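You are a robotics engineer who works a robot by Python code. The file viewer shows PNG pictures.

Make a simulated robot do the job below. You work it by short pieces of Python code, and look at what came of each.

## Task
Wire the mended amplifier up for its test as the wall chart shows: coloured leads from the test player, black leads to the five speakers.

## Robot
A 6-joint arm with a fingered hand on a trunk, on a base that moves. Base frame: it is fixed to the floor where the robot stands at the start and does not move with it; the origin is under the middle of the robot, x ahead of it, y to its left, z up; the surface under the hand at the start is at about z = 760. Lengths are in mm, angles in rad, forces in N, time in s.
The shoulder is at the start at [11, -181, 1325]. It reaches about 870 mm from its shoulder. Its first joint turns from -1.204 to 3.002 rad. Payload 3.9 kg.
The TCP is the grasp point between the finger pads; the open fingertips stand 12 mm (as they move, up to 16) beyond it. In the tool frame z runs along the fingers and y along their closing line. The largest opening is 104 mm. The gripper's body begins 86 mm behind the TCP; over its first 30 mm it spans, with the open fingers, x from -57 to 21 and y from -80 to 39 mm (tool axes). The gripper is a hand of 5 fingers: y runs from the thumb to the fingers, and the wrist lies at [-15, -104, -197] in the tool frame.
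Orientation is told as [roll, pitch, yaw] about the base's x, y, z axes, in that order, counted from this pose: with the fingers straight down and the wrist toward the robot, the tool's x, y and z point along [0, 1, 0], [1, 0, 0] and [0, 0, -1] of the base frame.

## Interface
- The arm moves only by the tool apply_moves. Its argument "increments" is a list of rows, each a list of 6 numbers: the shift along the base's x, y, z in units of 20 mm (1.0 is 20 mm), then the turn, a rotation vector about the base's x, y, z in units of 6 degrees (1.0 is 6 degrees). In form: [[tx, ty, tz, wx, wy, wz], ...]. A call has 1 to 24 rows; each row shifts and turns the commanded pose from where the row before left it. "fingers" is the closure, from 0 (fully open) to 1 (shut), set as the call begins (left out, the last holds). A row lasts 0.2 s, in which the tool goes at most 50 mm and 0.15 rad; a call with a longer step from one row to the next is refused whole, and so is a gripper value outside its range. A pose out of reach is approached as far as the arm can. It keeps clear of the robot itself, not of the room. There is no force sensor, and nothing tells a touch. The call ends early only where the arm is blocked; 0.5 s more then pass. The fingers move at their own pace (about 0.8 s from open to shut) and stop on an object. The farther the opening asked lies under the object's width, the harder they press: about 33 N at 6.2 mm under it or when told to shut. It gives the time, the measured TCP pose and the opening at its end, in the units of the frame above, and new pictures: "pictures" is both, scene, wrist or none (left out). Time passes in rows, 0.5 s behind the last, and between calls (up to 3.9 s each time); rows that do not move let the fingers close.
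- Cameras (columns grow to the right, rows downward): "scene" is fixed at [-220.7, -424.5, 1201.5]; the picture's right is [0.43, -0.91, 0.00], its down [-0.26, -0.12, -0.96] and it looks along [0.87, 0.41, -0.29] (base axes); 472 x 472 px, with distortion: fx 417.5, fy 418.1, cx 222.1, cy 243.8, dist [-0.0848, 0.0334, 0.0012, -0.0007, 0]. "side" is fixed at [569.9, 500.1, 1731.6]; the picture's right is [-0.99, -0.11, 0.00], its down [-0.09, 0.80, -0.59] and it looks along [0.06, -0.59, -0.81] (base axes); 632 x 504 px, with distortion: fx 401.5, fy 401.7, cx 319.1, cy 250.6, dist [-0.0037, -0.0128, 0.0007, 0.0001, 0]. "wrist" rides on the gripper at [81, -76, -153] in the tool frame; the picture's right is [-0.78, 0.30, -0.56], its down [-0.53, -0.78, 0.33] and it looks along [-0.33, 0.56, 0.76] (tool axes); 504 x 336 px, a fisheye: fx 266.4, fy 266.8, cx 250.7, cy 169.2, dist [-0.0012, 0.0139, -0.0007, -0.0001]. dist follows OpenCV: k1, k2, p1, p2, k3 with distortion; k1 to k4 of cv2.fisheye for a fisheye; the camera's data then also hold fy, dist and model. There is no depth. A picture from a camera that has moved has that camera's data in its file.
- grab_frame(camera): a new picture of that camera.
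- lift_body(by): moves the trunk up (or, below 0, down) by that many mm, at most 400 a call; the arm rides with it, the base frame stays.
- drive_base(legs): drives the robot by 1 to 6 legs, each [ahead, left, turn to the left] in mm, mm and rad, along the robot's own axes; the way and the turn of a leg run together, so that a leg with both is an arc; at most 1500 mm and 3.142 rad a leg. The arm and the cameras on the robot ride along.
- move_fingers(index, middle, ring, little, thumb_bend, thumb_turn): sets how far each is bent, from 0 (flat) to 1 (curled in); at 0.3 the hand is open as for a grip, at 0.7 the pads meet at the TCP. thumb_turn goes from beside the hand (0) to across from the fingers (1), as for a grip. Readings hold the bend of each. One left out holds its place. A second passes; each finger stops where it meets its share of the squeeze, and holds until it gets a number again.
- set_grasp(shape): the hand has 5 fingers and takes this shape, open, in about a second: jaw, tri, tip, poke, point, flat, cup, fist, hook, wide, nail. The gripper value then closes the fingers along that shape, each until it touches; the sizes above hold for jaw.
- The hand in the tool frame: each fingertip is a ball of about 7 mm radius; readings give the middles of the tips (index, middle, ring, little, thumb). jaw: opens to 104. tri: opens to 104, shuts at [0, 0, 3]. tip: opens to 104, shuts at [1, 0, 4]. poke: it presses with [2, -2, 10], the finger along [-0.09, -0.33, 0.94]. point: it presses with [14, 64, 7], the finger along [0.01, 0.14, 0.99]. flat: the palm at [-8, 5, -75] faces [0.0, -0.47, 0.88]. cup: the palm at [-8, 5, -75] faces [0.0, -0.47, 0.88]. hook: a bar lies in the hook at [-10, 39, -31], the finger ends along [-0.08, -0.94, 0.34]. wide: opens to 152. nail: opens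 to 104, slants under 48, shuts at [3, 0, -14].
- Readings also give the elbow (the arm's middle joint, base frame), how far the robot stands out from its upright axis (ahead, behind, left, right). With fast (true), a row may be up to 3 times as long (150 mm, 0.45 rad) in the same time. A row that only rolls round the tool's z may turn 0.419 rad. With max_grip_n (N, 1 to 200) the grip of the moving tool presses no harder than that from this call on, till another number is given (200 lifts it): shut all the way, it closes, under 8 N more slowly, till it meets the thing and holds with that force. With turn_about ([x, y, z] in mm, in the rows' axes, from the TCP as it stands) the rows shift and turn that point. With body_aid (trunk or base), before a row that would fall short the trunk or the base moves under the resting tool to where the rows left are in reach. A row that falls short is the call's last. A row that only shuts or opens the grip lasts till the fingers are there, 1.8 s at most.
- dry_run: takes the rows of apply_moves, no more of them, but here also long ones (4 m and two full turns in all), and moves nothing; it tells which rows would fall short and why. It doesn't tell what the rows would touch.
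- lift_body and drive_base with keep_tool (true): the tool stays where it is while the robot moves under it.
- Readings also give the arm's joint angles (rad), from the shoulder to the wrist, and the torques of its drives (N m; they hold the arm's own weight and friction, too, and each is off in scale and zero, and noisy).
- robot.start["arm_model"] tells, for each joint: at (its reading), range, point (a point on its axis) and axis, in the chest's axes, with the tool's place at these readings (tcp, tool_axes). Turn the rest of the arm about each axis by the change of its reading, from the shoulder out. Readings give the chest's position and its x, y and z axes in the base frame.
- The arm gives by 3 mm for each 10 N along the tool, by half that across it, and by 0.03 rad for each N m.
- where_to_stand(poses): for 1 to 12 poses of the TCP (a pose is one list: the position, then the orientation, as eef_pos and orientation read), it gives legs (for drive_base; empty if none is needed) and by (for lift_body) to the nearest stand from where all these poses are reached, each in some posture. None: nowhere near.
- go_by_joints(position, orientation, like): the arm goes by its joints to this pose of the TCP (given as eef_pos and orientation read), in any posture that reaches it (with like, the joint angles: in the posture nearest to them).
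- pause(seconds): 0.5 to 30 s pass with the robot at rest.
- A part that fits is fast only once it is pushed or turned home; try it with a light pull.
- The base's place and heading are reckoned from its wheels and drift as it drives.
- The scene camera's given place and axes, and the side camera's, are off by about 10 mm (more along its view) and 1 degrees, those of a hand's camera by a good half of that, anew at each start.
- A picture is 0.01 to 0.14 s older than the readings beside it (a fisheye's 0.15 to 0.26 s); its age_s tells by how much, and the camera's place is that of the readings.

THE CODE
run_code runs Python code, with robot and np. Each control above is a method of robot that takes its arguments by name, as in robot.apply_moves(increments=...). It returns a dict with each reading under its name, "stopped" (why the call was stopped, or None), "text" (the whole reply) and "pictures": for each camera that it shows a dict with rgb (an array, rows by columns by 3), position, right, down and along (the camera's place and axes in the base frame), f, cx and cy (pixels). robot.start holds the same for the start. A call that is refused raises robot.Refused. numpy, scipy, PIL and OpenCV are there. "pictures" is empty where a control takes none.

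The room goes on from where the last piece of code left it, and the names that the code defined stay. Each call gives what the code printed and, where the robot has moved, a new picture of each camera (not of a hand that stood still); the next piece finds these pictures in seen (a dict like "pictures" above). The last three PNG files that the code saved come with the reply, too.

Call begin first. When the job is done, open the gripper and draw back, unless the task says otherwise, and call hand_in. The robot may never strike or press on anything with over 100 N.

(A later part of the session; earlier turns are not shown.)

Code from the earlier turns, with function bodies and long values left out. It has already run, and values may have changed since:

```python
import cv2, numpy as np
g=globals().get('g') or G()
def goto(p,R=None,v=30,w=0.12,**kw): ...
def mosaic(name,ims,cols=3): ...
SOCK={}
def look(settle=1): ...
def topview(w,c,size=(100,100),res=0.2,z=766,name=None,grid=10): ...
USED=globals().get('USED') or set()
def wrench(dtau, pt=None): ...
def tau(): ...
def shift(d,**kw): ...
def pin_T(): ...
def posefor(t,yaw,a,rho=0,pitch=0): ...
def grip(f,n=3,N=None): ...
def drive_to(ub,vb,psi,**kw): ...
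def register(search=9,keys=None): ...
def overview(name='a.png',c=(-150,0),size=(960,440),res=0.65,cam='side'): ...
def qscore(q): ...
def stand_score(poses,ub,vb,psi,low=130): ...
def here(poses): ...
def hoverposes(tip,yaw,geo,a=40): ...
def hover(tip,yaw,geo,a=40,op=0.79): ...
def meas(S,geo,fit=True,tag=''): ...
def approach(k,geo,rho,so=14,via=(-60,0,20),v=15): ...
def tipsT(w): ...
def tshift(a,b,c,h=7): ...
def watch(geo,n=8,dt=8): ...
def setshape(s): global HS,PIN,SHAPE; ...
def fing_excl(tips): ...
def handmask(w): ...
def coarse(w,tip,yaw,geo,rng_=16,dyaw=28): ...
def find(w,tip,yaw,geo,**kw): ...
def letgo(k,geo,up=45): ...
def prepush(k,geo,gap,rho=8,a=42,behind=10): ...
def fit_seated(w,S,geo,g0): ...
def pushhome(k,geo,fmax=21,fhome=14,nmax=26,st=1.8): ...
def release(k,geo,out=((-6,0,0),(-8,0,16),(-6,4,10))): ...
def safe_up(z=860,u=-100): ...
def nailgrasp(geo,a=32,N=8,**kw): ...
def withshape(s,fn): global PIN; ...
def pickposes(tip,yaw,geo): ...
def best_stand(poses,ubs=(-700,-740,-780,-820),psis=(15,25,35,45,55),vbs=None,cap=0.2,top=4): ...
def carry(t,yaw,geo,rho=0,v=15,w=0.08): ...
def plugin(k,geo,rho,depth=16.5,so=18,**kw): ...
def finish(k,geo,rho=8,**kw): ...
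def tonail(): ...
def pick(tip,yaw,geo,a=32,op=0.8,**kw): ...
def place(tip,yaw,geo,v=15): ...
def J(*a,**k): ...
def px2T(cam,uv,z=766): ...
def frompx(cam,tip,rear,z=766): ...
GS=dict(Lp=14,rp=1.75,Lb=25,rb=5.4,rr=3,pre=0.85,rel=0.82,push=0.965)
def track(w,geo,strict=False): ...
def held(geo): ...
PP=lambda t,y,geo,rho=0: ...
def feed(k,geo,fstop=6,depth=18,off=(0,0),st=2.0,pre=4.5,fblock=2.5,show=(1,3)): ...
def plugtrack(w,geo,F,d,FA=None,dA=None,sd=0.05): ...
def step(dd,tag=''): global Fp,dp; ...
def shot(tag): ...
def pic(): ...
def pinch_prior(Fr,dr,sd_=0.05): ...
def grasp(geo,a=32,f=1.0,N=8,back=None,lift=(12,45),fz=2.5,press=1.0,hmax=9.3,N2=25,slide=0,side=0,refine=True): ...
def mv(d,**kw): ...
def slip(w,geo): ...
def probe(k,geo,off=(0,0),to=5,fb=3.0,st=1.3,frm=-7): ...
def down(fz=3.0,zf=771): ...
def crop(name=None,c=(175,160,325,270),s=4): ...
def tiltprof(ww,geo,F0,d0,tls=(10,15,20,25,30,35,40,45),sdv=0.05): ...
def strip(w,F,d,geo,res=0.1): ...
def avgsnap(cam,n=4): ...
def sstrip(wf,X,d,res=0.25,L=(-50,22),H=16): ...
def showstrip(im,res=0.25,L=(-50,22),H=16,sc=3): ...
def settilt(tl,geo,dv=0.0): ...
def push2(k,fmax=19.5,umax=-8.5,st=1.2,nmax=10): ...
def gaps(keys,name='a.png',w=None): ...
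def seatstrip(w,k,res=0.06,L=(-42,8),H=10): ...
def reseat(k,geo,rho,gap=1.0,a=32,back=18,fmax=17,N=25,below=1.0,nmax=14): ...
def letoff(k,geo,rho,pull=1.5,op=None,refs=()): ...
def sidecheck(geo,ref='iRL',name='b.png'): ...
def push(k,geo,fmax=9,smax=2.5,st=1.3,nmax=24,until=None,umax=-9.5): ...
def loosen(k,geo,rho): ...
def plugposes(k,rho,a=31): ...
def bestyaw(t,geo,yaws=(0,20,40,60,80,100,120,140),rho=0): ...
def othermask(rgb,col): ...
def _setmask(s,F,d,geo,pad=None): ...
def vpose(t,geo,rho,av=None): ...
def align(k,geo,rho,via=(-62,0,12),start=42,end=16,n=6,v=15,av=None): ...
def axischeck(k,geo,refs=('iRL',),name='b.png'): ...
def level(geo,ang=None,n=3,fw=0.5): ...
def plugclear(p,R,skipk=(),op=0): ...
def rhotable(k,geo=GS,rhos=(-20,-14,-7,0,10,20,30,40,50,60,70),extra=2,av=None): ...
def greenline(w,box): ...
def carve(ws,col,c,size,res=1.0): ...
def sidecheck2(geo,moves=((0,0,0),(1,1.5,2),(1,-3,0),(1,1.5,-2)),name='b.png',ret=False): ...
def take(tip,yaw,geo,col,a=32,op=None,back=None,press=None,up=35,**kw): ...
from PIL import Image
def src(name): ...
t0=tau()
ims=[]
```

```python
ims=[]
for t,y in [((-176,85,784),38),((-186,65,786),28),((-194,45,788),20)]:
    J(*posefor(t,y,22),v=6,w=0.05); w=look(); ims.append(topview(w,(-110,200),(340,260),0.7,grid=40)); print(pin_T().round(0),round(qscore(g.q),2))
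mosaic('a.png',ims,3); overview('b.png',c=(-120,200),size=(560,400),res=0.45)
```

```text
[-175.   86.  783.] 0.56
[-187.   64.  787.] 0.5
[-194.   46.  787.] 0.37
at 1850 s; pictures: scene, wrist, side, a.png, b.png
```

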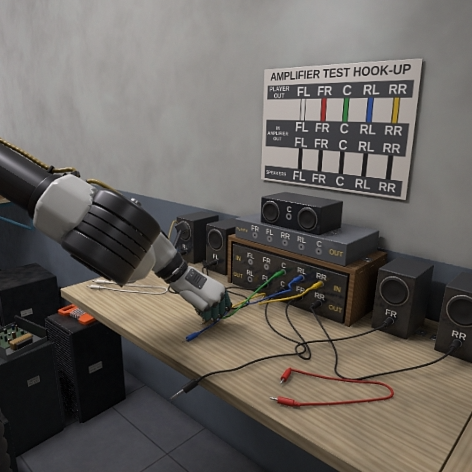

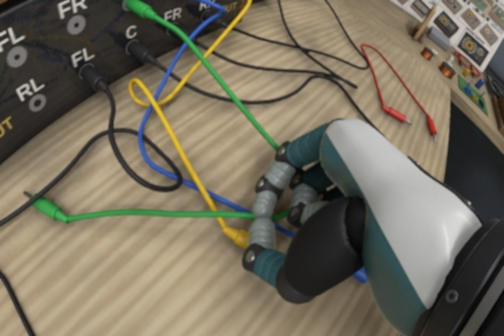

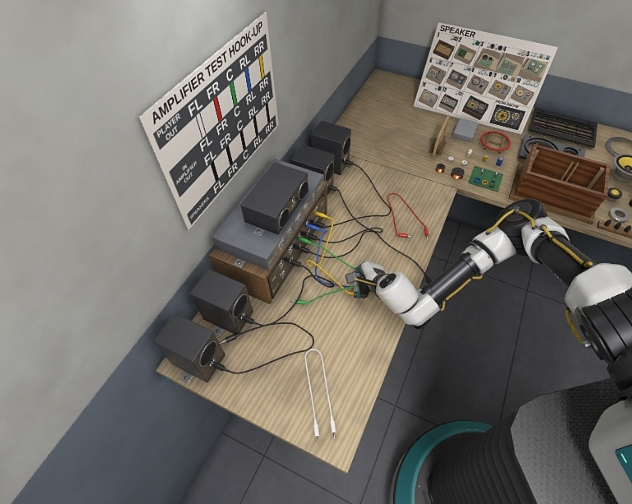

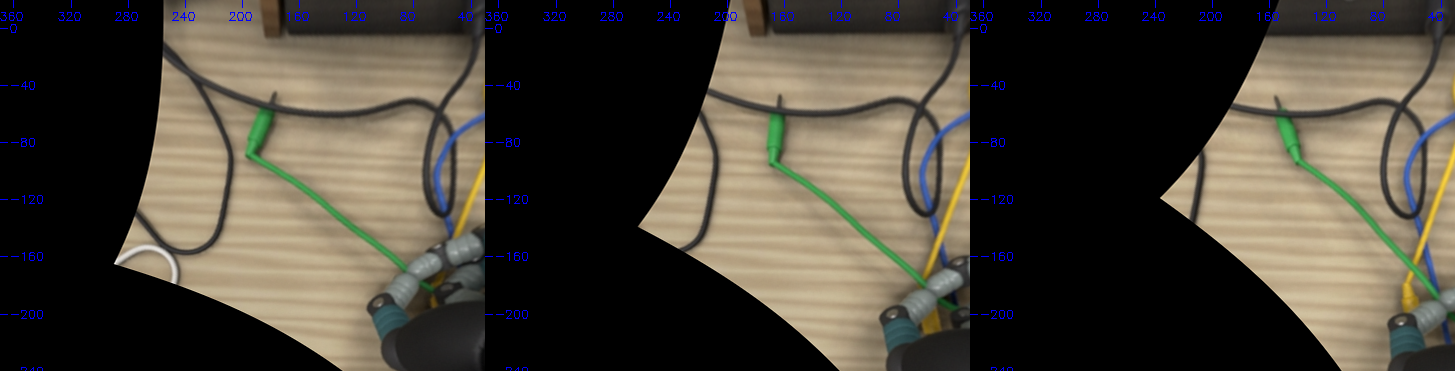

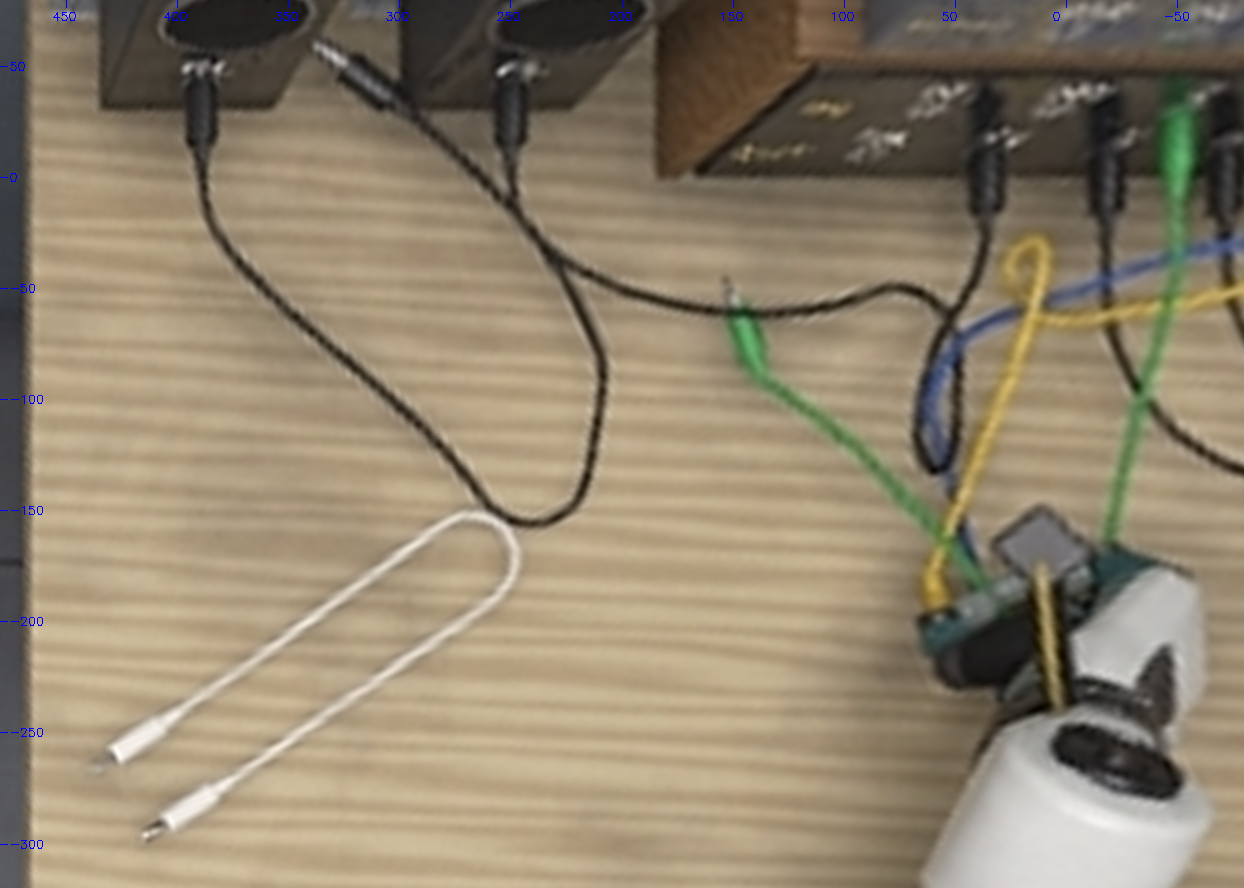

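```python
shift((10,0,-4),n=3); grip(0.82,4,200); shift((0,0,35),n=4)
def pp(k,rho): 
    S=SOCK[k]; return [posefor(S+[-90,0,12],0,32,rho),posefor(S+[-14,0,0],0,32,rho)]
U0=set(USED)
for k,nb in [('pRL','pC'),('pFR','pFL'),('pFL','pFR')]:
    USED.clear(); USED.add(nb); print(k,nb,[(rho,plugclear(*posefor(SOCK[k]+[-14,0,0],0,32,rho),op=4)[0],plugclear(*posefor(SOCK[k]+[-14,0,0],0,32,rho))[0]) for rho in (-25,-20,-14,-7,0,10,20,30)])
USED.clear(); USED.update(U0)
for st in [(-786,308,38),(-780,240,35),(-760,240,35),(-780,160,35),(-760,160,35),(-780,73,35),(-760,300,45),(-750,385,35),(-760,200,50)]:
    print(st,[(k,[round(float(stand_score(pp(k,r),*st)),2) for r in (-18,25)]) for k in ('pC','pRR','pFR')])
```

```text
pRL pC [(-25, 11.6, 12.7), (-20, 8.4, 9.9), (-14, 4.6, 6.6), (-7, 0.4, 3.1), (0, -3.3, -0.4), (10, -8.8, -8.3), (20, -15.1, -16.0), (30, -8.4, -9.7)]
pFR pFL [(-25, 11.6, 12.7), (-20, 8.4, 9.9), (-14, 4.6, 6.6), (-7, 0.4, 3.1), (0, -3.3, -0.4), (10, -8.8, -8.3), (20, -15.1, -16.0), (30, -8.4, -9.7)]
pFL pFR [(-25, -14.4, -12.1), (-20, -11.4, -9.3), (-14, -7.1, -5.4), (-7, -4.9, -1.0), (0, -3.9, -0.1), (10, 0.4, 3.2), (20, 6.2, 7.9), (30, 12.4, 13.3)]
(-786, 308, 38) [('pC', [-9.0, -9.0]), ('pRR', [0.22, -9.0]), ('pFR', [0.17, -9.0])]
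(-780, 240, 35) [('pC', [0.26, -9.0]), ('pRR', [0.21, -9.0]), ('pFR', [0.21, 0.12])]
(-760, 240, 35) [('pC', [0.21, -9.0]), ('pRR', [0.16, -9.0]), ('pFR', [0.18, 0.1])]
(-780, 160, 35) [('pC', [0.21, -9.0]), ('pRR', [0.21, 0.15]), ('pFR', [0.18, 0.07])]
(-760, 160, 35) [('pC', [0.16, -9.0]), ('pRR', [0.17, 0.13]), ('pFR', [0.19, 0.02])]
(-780, 73, 35) [('pC', [0.21, 0.16]), ('pRR', [0.19, 0.07]), ('pFR', [-0.02, 0.11])]
(-760, 300, 45) [('pC', [-9.0, -9.0]), ('pRR', [-9.0, -9.0]), ('pFR', [-0.03, -9.0])]
(-750, 385, 35) [('pC', [-9.0, -9.0]), ('pRR', [-9.0, -9.0]), ('pFR', [0.15, -9.0])]
(-760, 200, 50) [('pC', [-9.0, -9.0]), ('pRR', [-9.0, -9.0]), ('pFR', [-9.0, -9.0])]
at 1854 s; pictures: scene, wrist, side
```

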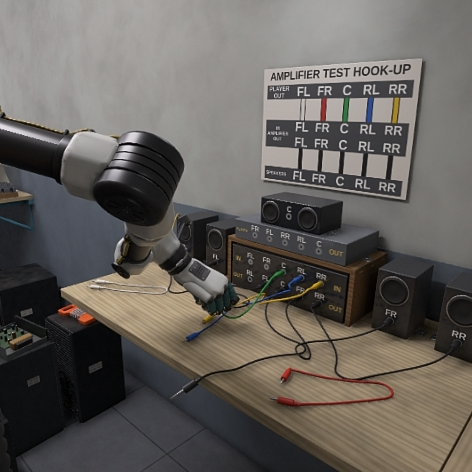

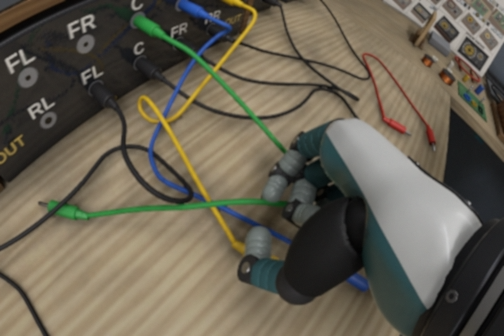

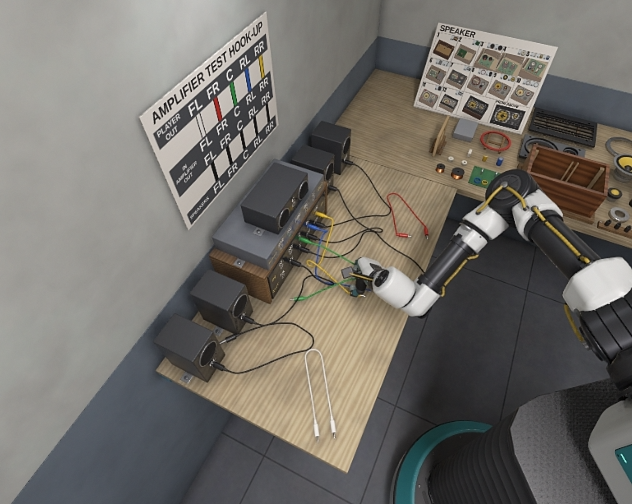

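```python
print(src('gaps')); print(src('fit_seated')[:900])
for st in [(-780,150,35),(-780,110,35),(-780,73,35)]:
    print(st,stand_score(pickposes((-48,158),30,GS),*st),[round(float(stand_score(pp('pC',r),*st)),2) for r in (-15,0,10,20,30)])
J(*posefor((-160,120,850),25,28))
drive_to(-780,110,35)
J(*posefor((-75,10,855),0,32,-10)); look(2); register(); g.bias=np.zeros(3)
gaps(['iC','iRL','oC'])
```

```text
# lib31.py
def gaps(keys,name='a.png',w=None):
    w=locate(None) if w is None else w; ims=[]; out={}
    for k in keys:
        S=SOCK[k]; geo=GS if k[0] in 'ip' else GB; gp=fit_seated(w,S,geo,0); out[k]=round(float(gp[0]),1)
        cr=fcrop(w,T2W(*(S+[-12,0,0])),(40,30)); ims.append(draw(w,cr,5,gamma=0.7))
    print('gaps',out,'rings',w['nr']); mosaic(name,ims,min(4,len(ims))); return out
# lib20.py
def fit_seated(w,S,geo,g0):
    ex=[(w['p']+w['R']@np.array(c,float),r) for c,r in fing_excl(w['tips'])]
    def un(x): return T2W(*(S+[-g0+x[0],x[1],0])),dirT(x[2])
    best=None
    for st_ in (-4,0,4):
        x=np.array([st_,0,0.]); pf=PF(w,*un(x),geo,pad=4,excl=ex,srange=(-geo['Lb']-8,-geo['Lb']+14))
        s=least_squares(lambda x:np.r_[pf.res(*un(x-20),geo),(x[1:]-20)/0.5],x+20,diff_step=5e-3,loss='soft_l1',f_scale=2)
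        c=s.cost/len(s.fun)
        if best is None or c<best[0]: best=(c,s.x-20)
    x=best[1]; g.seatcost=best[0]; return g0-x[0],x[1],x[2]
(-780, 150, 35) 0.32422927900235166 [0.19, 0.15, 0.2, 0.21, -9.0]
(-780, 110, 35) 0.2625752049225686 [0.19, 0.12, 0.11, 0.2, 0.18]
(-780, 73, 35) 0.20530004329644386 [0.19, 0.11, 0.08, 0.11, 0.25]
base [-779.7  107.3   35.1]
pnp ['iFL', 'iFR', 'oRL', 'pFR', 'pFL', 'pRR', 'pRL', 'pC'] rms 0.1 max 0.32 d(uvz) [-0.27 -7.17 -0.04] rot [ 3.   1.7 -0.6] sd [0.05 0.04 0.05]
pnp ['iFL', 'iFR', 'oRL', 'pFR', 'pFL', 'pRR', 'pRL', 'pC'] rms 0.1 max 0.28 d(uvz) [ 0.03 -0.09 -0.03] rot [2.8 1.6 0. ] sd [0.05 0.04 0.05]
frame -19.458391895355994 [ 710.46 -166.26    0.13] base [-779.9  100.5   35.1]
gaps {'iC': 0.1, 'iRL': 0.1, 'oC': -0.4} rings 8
at 1863 s; pictures: scene, wrist, side, a.png
```

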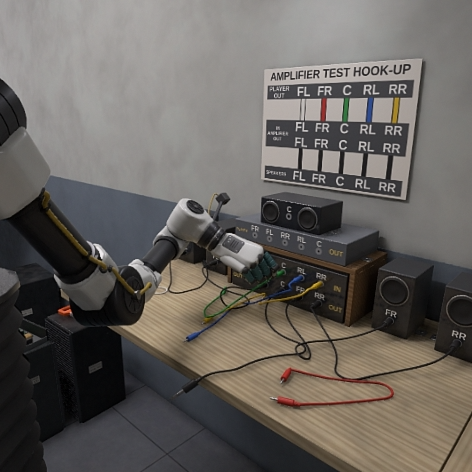

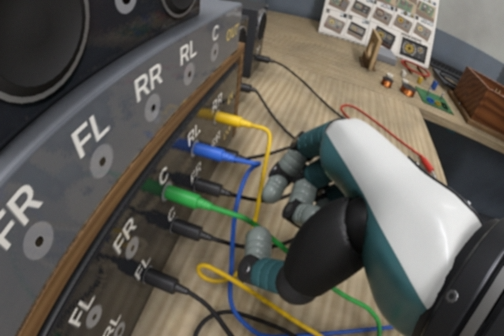

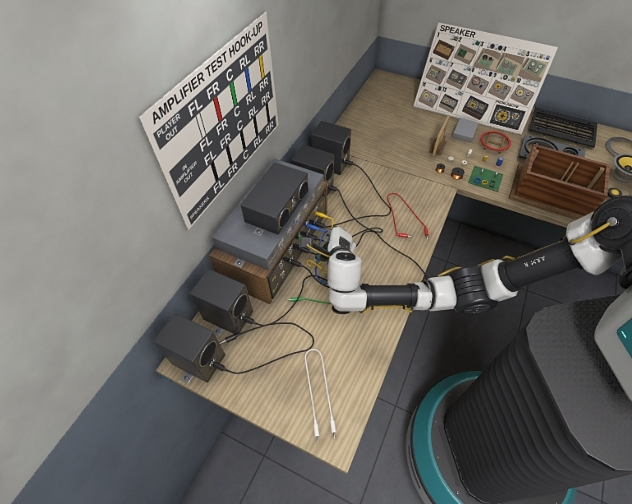

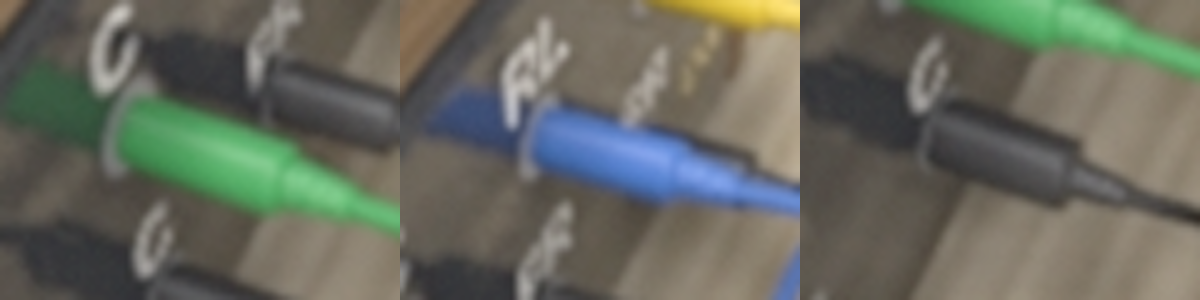

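```python
g.col='green'
shift((-40,10,5),n=3)
w=hover((-48,158),35,GS,a=32,op=0.81); topview(w,(-80,140),(160,140),0.2,name='a.png')
t,y=find(w,(-48,158),35,GS,dyaw=40); Image.fromarray(g.im).save('b.png')
```

```text
coarse 0.45 [-34.3 156.4] 31.0 plug tip [-35.1 156.1] yaw 31.0 moved [-0.9 -0.3] -0.0
at 1867 s; pictures: scene, wrist, side, a.png, b.png
```

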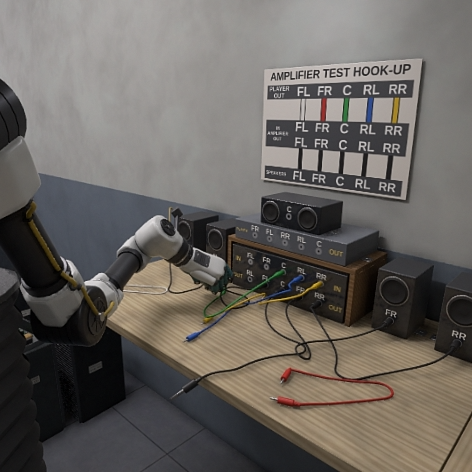

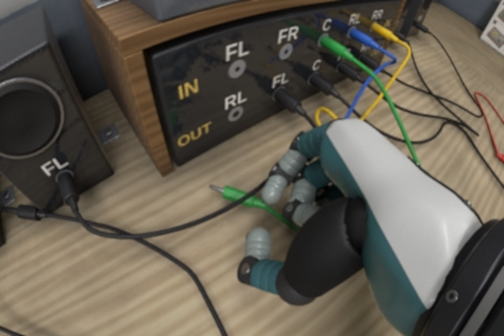

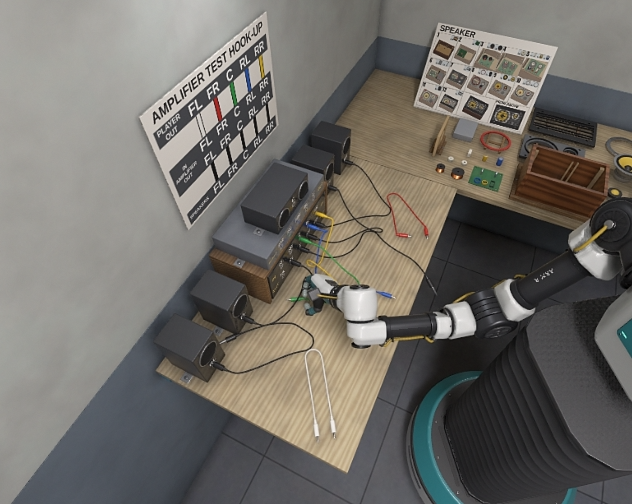

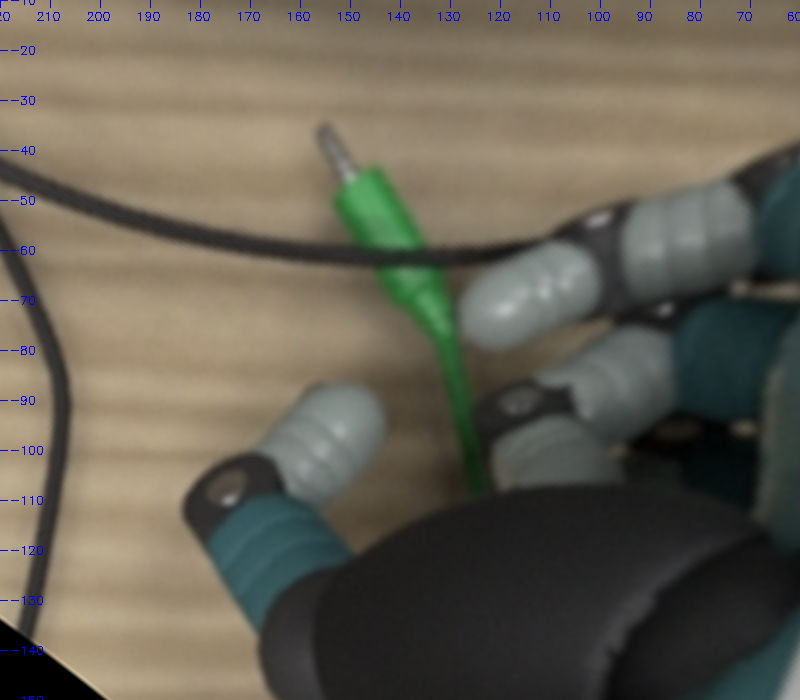

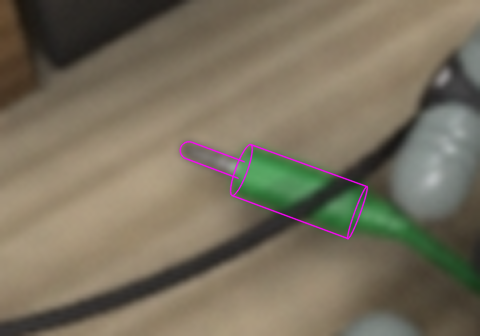

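```python
def cablepinch(pt,yaw,a=22,op=0.86,N=8,press=1.5,lift=8):
    grip(op,3,N); goto(*posefor((pt[0],pt[1],790),yaw,a),v=15); goto(*posefor((pt[0],pt[1],776),yaw,a),v=6)
    i0=crop(); down(); i1=crop(); shift((0,0,-press)); grip(1.0,6,N); i2=crop(); shift((0,0,lift),n=3); look(1); i3=crop()
    print('opening',g.r['opening'],pin_T().round(1)); mosaic('a.png',[i0,i1,i2,i3],2)
cablepinch((-90,127.5),14)
```

```text
down at 6.9 [-1.2  0.9  4.7]
opening 0.0 [-88.5 127.7 772.3]
at 1881 s; pictures: scene, wrist, side, a.png
```

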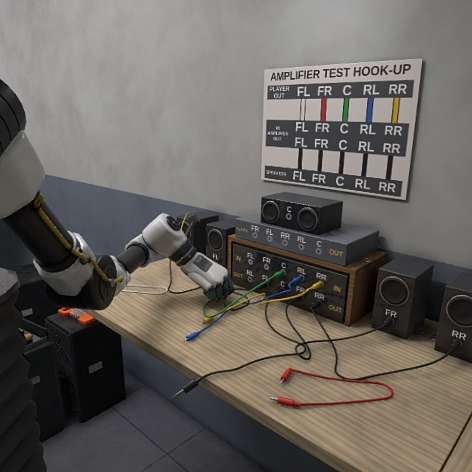

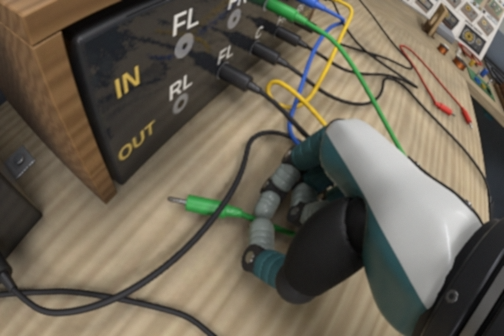

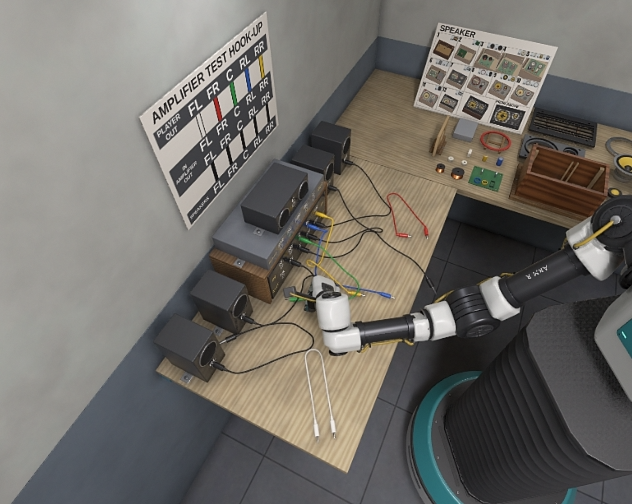

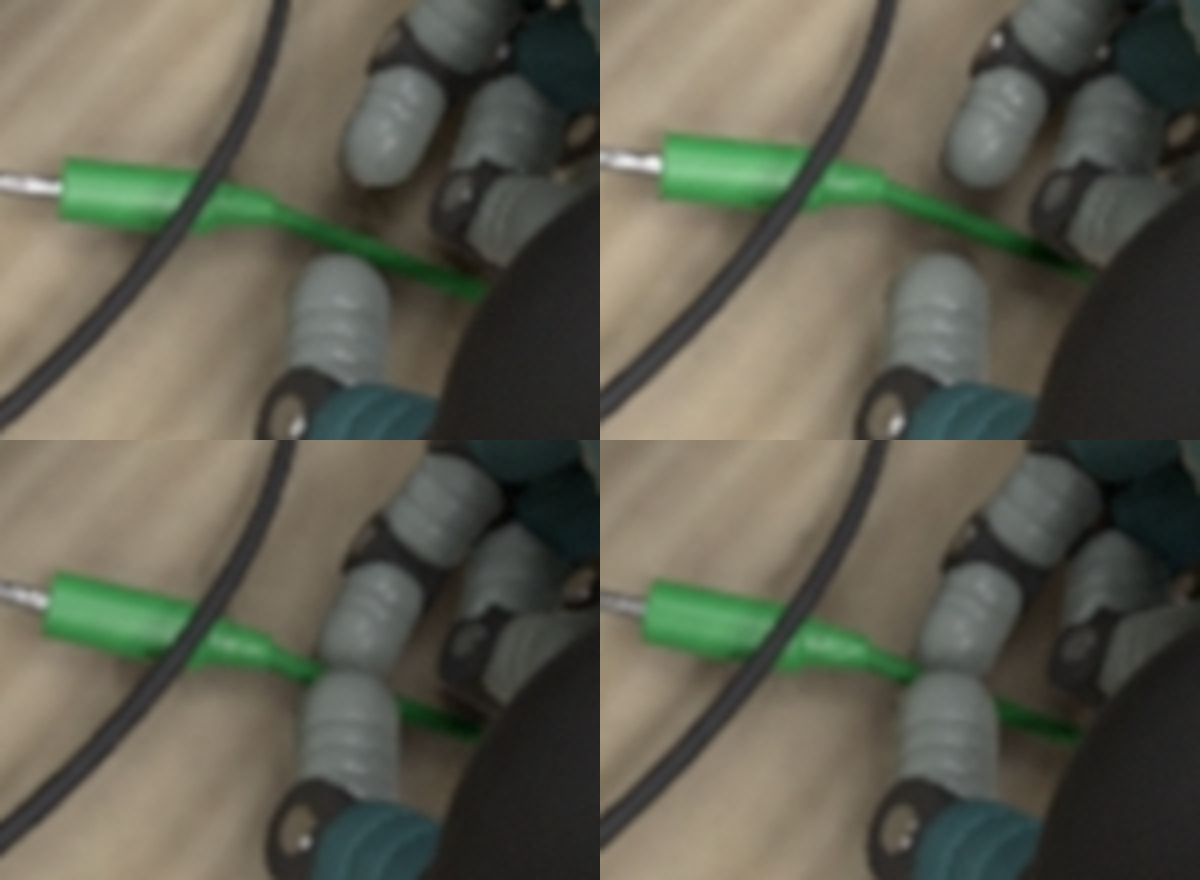

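```python
shift((-45,-8,0),n=8); i0=crop()
goto(*posefor((-190,112,773),50,22),v=7,w=0.06); i1=crop()
shift((0,0,-3.5),n=2); grip(0.82,4,200); shift((0,0,30),n=3); w=look(); i2=crop()
mosaic('b.png',[i0,i1,i2],3); topview(w,(-150,140),(200,200),0.25,name='a.png',grid=20)
```

```text
at 1890 s; pictures: scene, wrist, side, b.png, a.png
```

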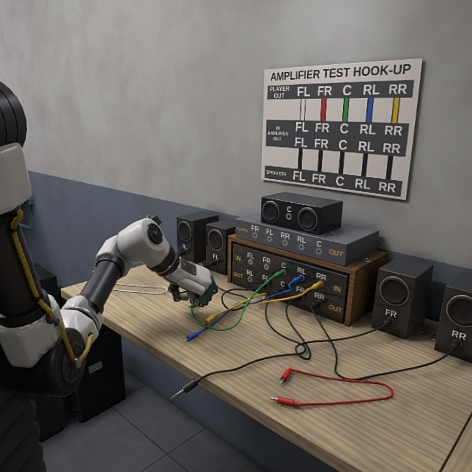

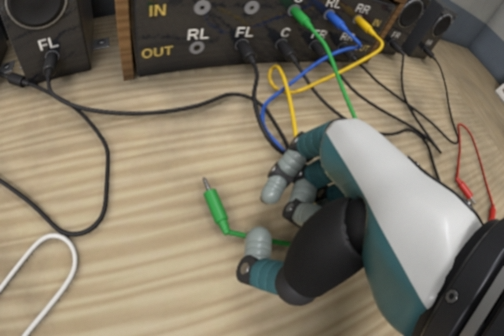

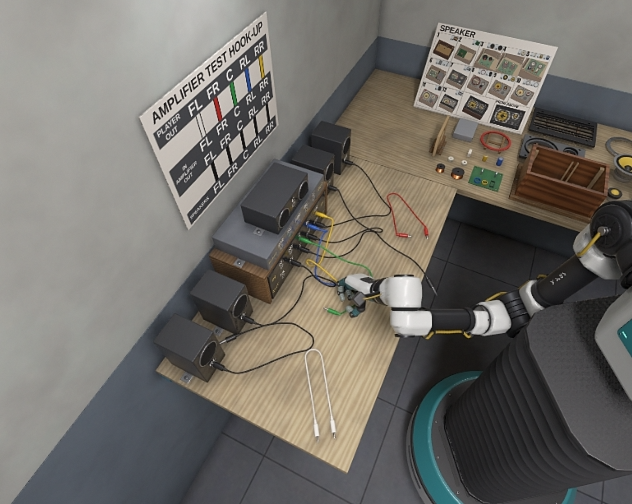

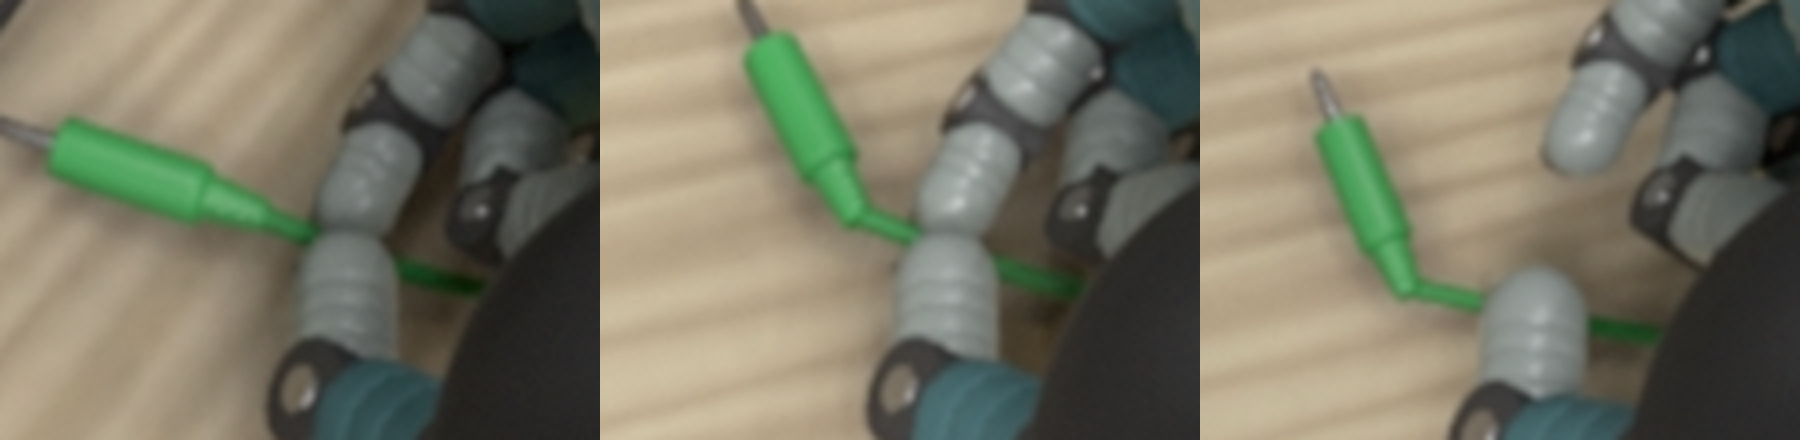

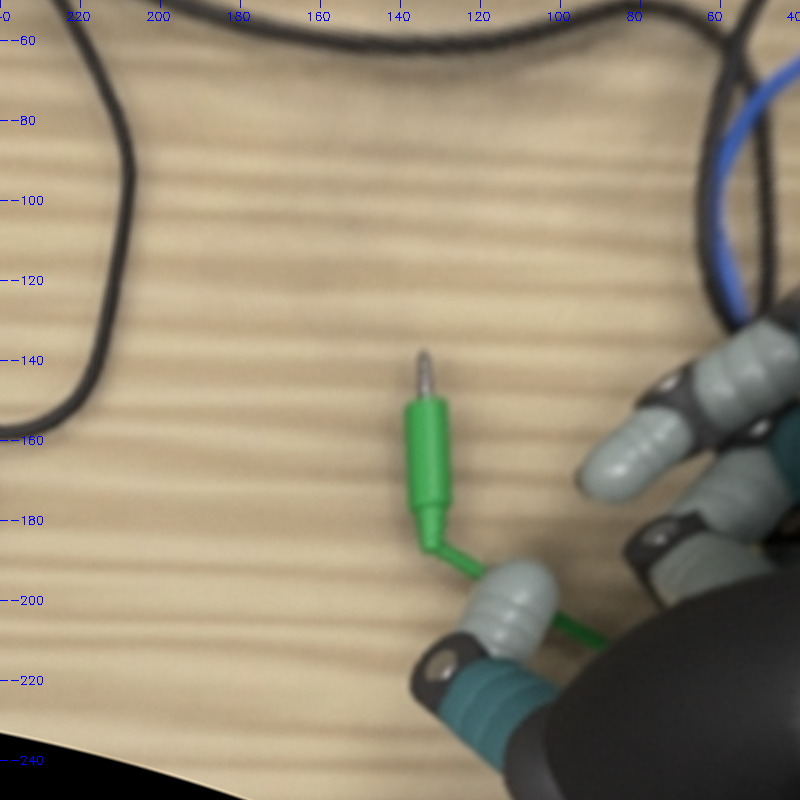

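```python
print(here(hoverposes((-138,134),2,GS,32)))
shift((0,0,25),n=3)
ok=take((-138,134),2,GS,'green',a=32); print(ok)
```

```text
[0.05, 0.04, 0.1, 0.1]
coarse 0.46 plug tip [-135.8  134.2] yaw 2.8 moved [-1.2 -0.6] -3.2
plug tip [-137.6  134.3] yaw 1.6 moved [-1.8  0.1] -1.1
tilt 32 tips above table 8.9 rings 3 [0.3 0.4 3.4]
tips [3.7, 7.8, -14.2] [2.8, -12.6, -16.1]
table tip [26.7 -3.5  2.3] F [15.1 -3.1 -5.1] tilt 32.4 side -1.6 rms 1.28 grip at 15.4, axis below 2.2
lift  tip [26.4 -5.7  2.6] F [14.9 -4.6 -4.7] tilt 32.5 side -4.5 rms 1.59 tips [  4.6   9.5 -13.5] [  1.5 -11.6 -14.8]
opening 4.2 4.9 tip [26.5 -4.5  2.6] F [14.9 -3.9 -4.8] tilt 32.5 side -2.5 rms 1.35
True
at 1911 s; pictures: scene, wrist, side, a.png
```

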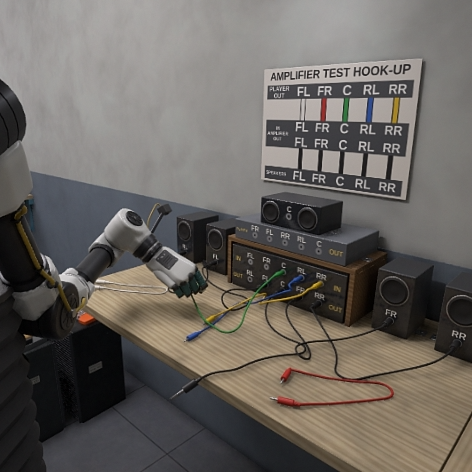

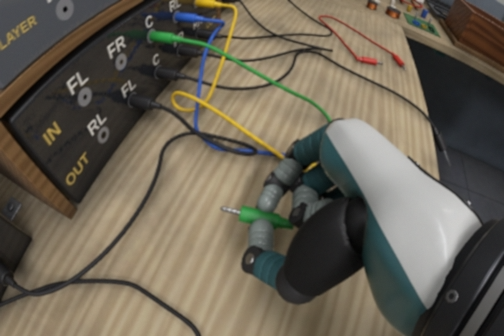

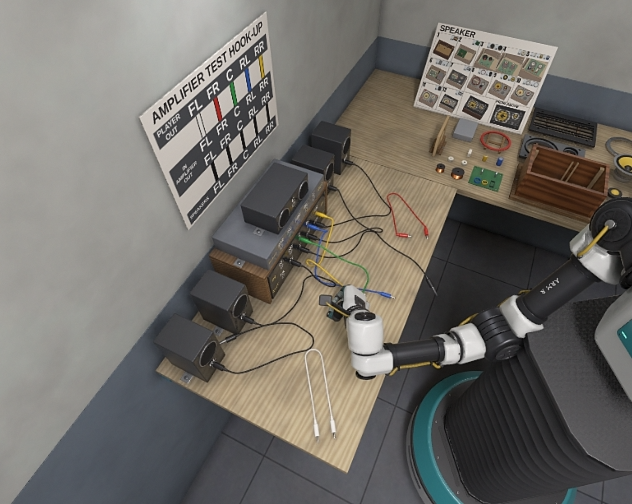

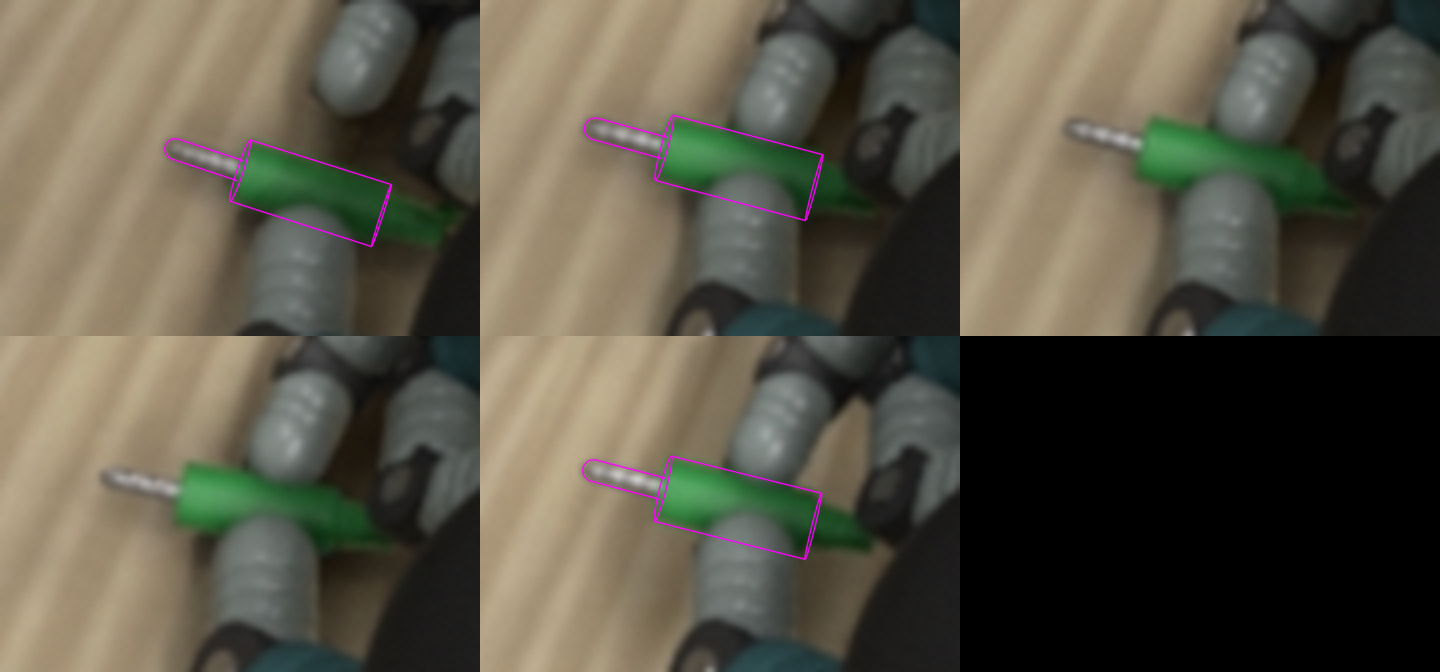

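```python
def putdown(pt,yaw,a=32,z1=776):
    goto(*posefor((pt[0],pt[1],785),yaw,a),v=10,w=0.07); goto(*posefor((pt[0],pt[1],z1),yaw,a),v=6); down(); grip(0.9,2,8); grip(0.81,4,200); shift((0,0,25),n=3)
putdown((-165,140),48)
w=look(); topview(w,(-160,140),(160,160),0.2,name='a.png',grid=20)
t,y=find(w,(-146,161),48,GS,dyaw=50)
```

```text
down at 7.5 [-2.1 -0.3  5.8]
coarse 0.46 [-155.6  170.8] 54.0 plug tip [-156.4  170. ] yaw 53.9 moved [-0.8 -0.8] -0.1
at 1926 s; pictures: scene, wrist, side, a.png
```

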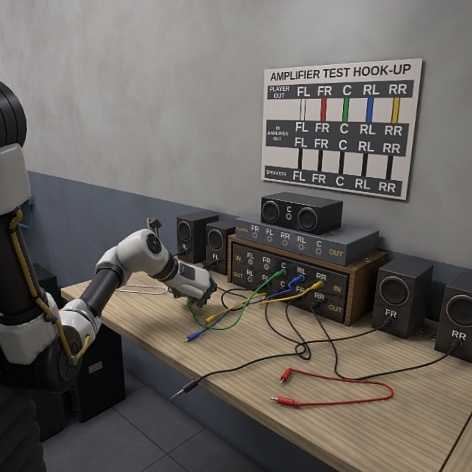

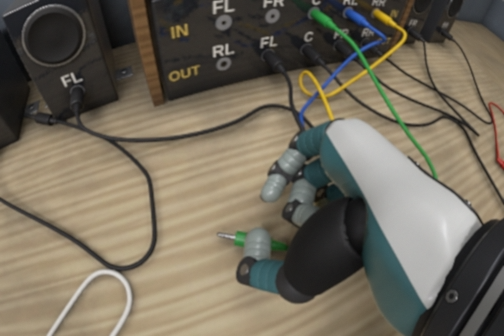

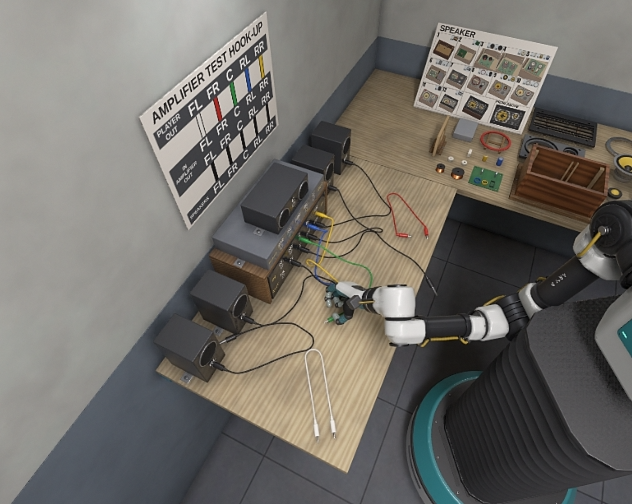

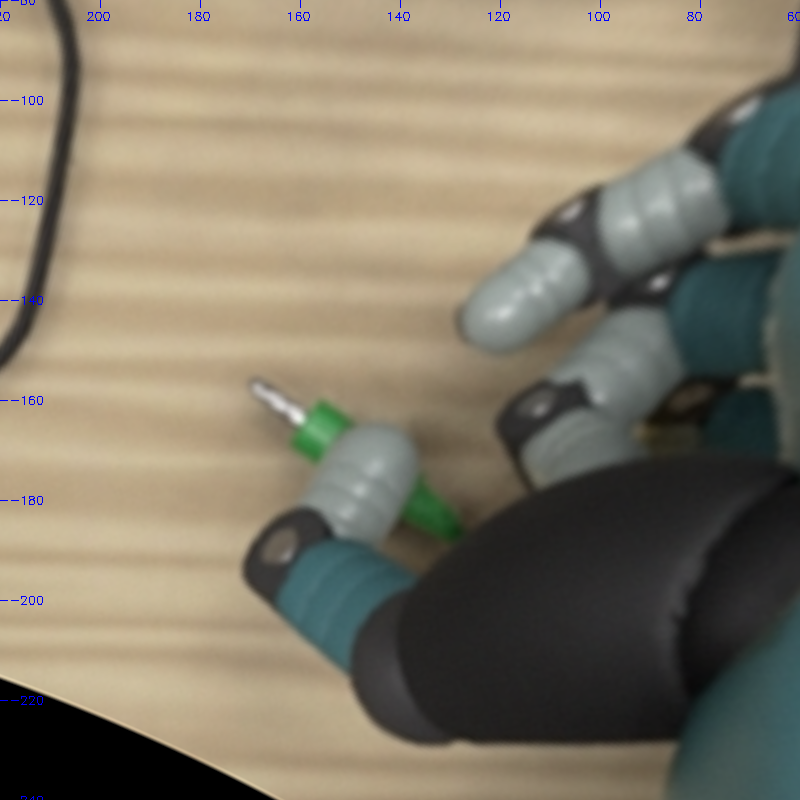

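```python
ok=take(t,y,GS,'green',a=32); print(ok)
```

```text
coarse 0.61 plug tip [-165.3  177. ] yaw 53.4 moved [ 0.3 -1.2] -4.6
plug tip [-165.8  177.2] yaw 53.5 moved [-0.5  0.2] 0.1
tilt 32 tips above table 7.8 rings 1 [-3.1 -1.1  3.6]
tips [4.7, 7.6, -14.1] [2.6, -13.0, -16.0]
table tip [27.2 -4.2  1.6] F [15.5 -3.4 -5.5] tilt 30.8 side -3.5 rms 1.41 grip at 15.1, axis below 2.2
lift  tip [27.2 -5.8  1.9] F [15.5 -4.5 -5. ] tilt 30.8 side -5.4 rms 1.34 tips [  4.4   8.2 -12.9] [  2.2 -13.9 -15.1]
opening 4.8 4.1 tip [27.  -5.4  1.9] F [15.3 -4.4 -5.1] tilt 30.8 side -4.3 rms 1.51
True
at 1950 s; pictures: scene, wrist, side, a.png
```

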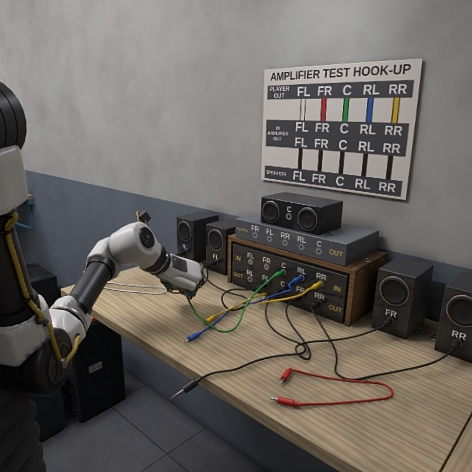

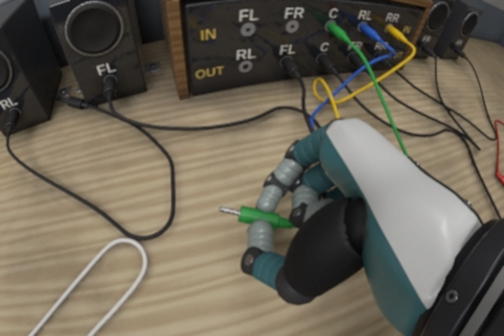

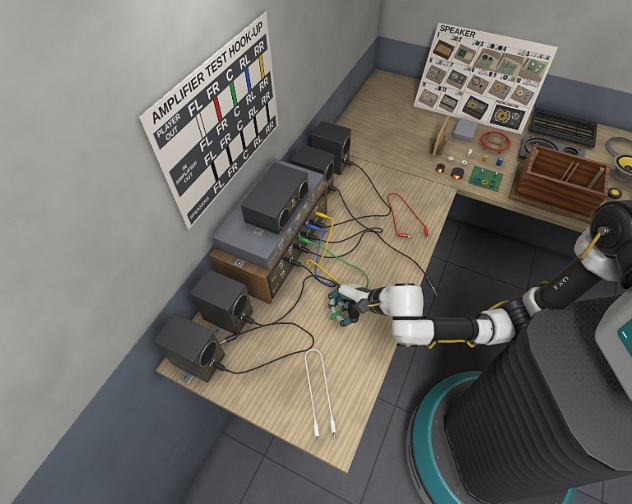

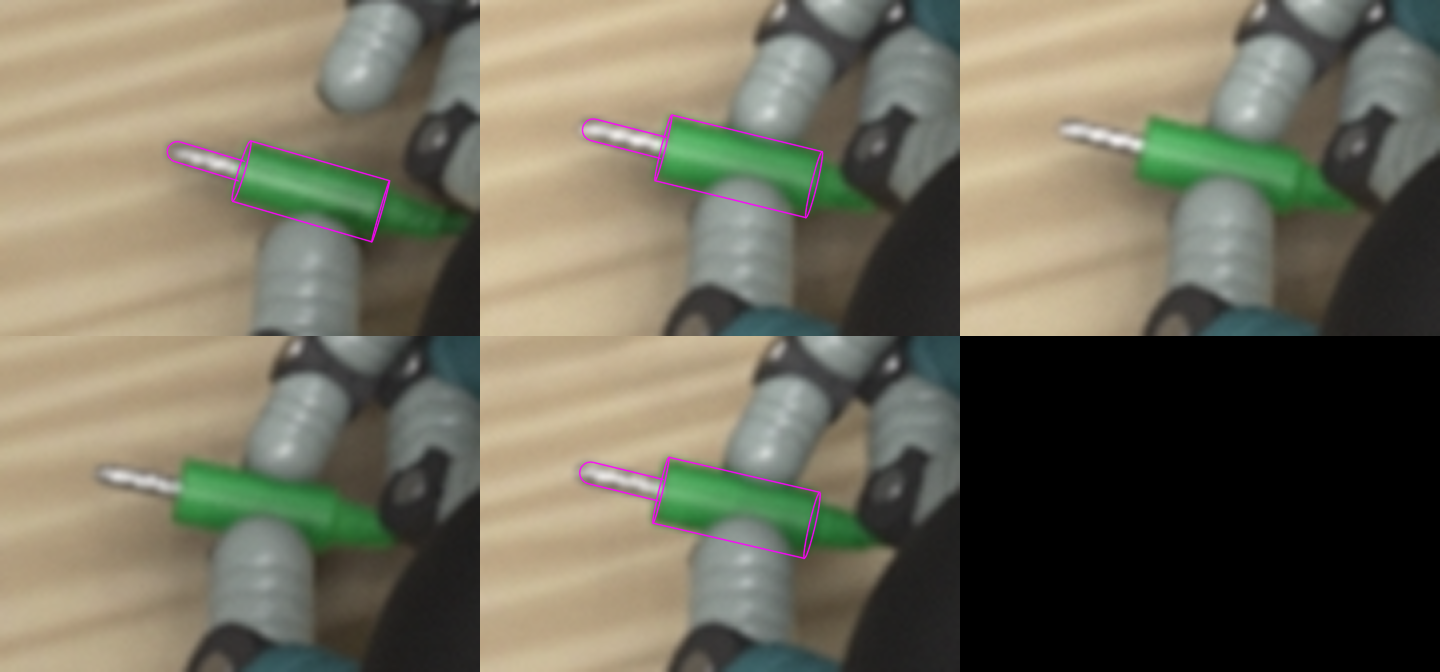

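```python
putdown((-185,150),58,a=30)
w=look(); t,y=find(w,(-168,176),58,GS,dyaw=50)
ok=take(t,y,GS,'green',a=26); print(ok)
```

```text
down at 8.0 [-1.  -0.4  3.8]
coarse 0.61 [-169.  180.] 68.0 plug tip [-168.7  179.9] yaw 65.2 moved [ 0.4 -0.1] -2.8
coarse 0.53 plug tip [-169.1  179.5] yaw 65.8 moved [-0.4 -0.5] 0.6
plug tip [-168.   179.7] yaw 65.3 moved [1.1 0.2] -0.6
tilt 26 tips above table 7.5 rings 2 [-0.5  0.6  3.2]
tips [4.2, 9.3, -15.2] [3.7, -10.9, -16.2]
table tip [30.1 -2.  -1.5] F [17.8 -1.9 -7.6] tilt 26.6 side -0.3 rms 1.41 grip at 16.0, axis below 1.0
lift  tip [29.9 -2.8 -1.1] F [17.7 -2.6 -7.2] tilt 26.7 side -0.7 rms 1.35 tips [  4.1  10.1 -13.6] [  2.6 -10.9 -15.2]
opening 7.9 7.5 tip [30.2 -2.8 -1.2] F [17.9 -2.4 -7.3] tilt 26.7 side -1.4 rms 1.31
True
at 1978 s; pictures: scene, wrist, side, a.png
```

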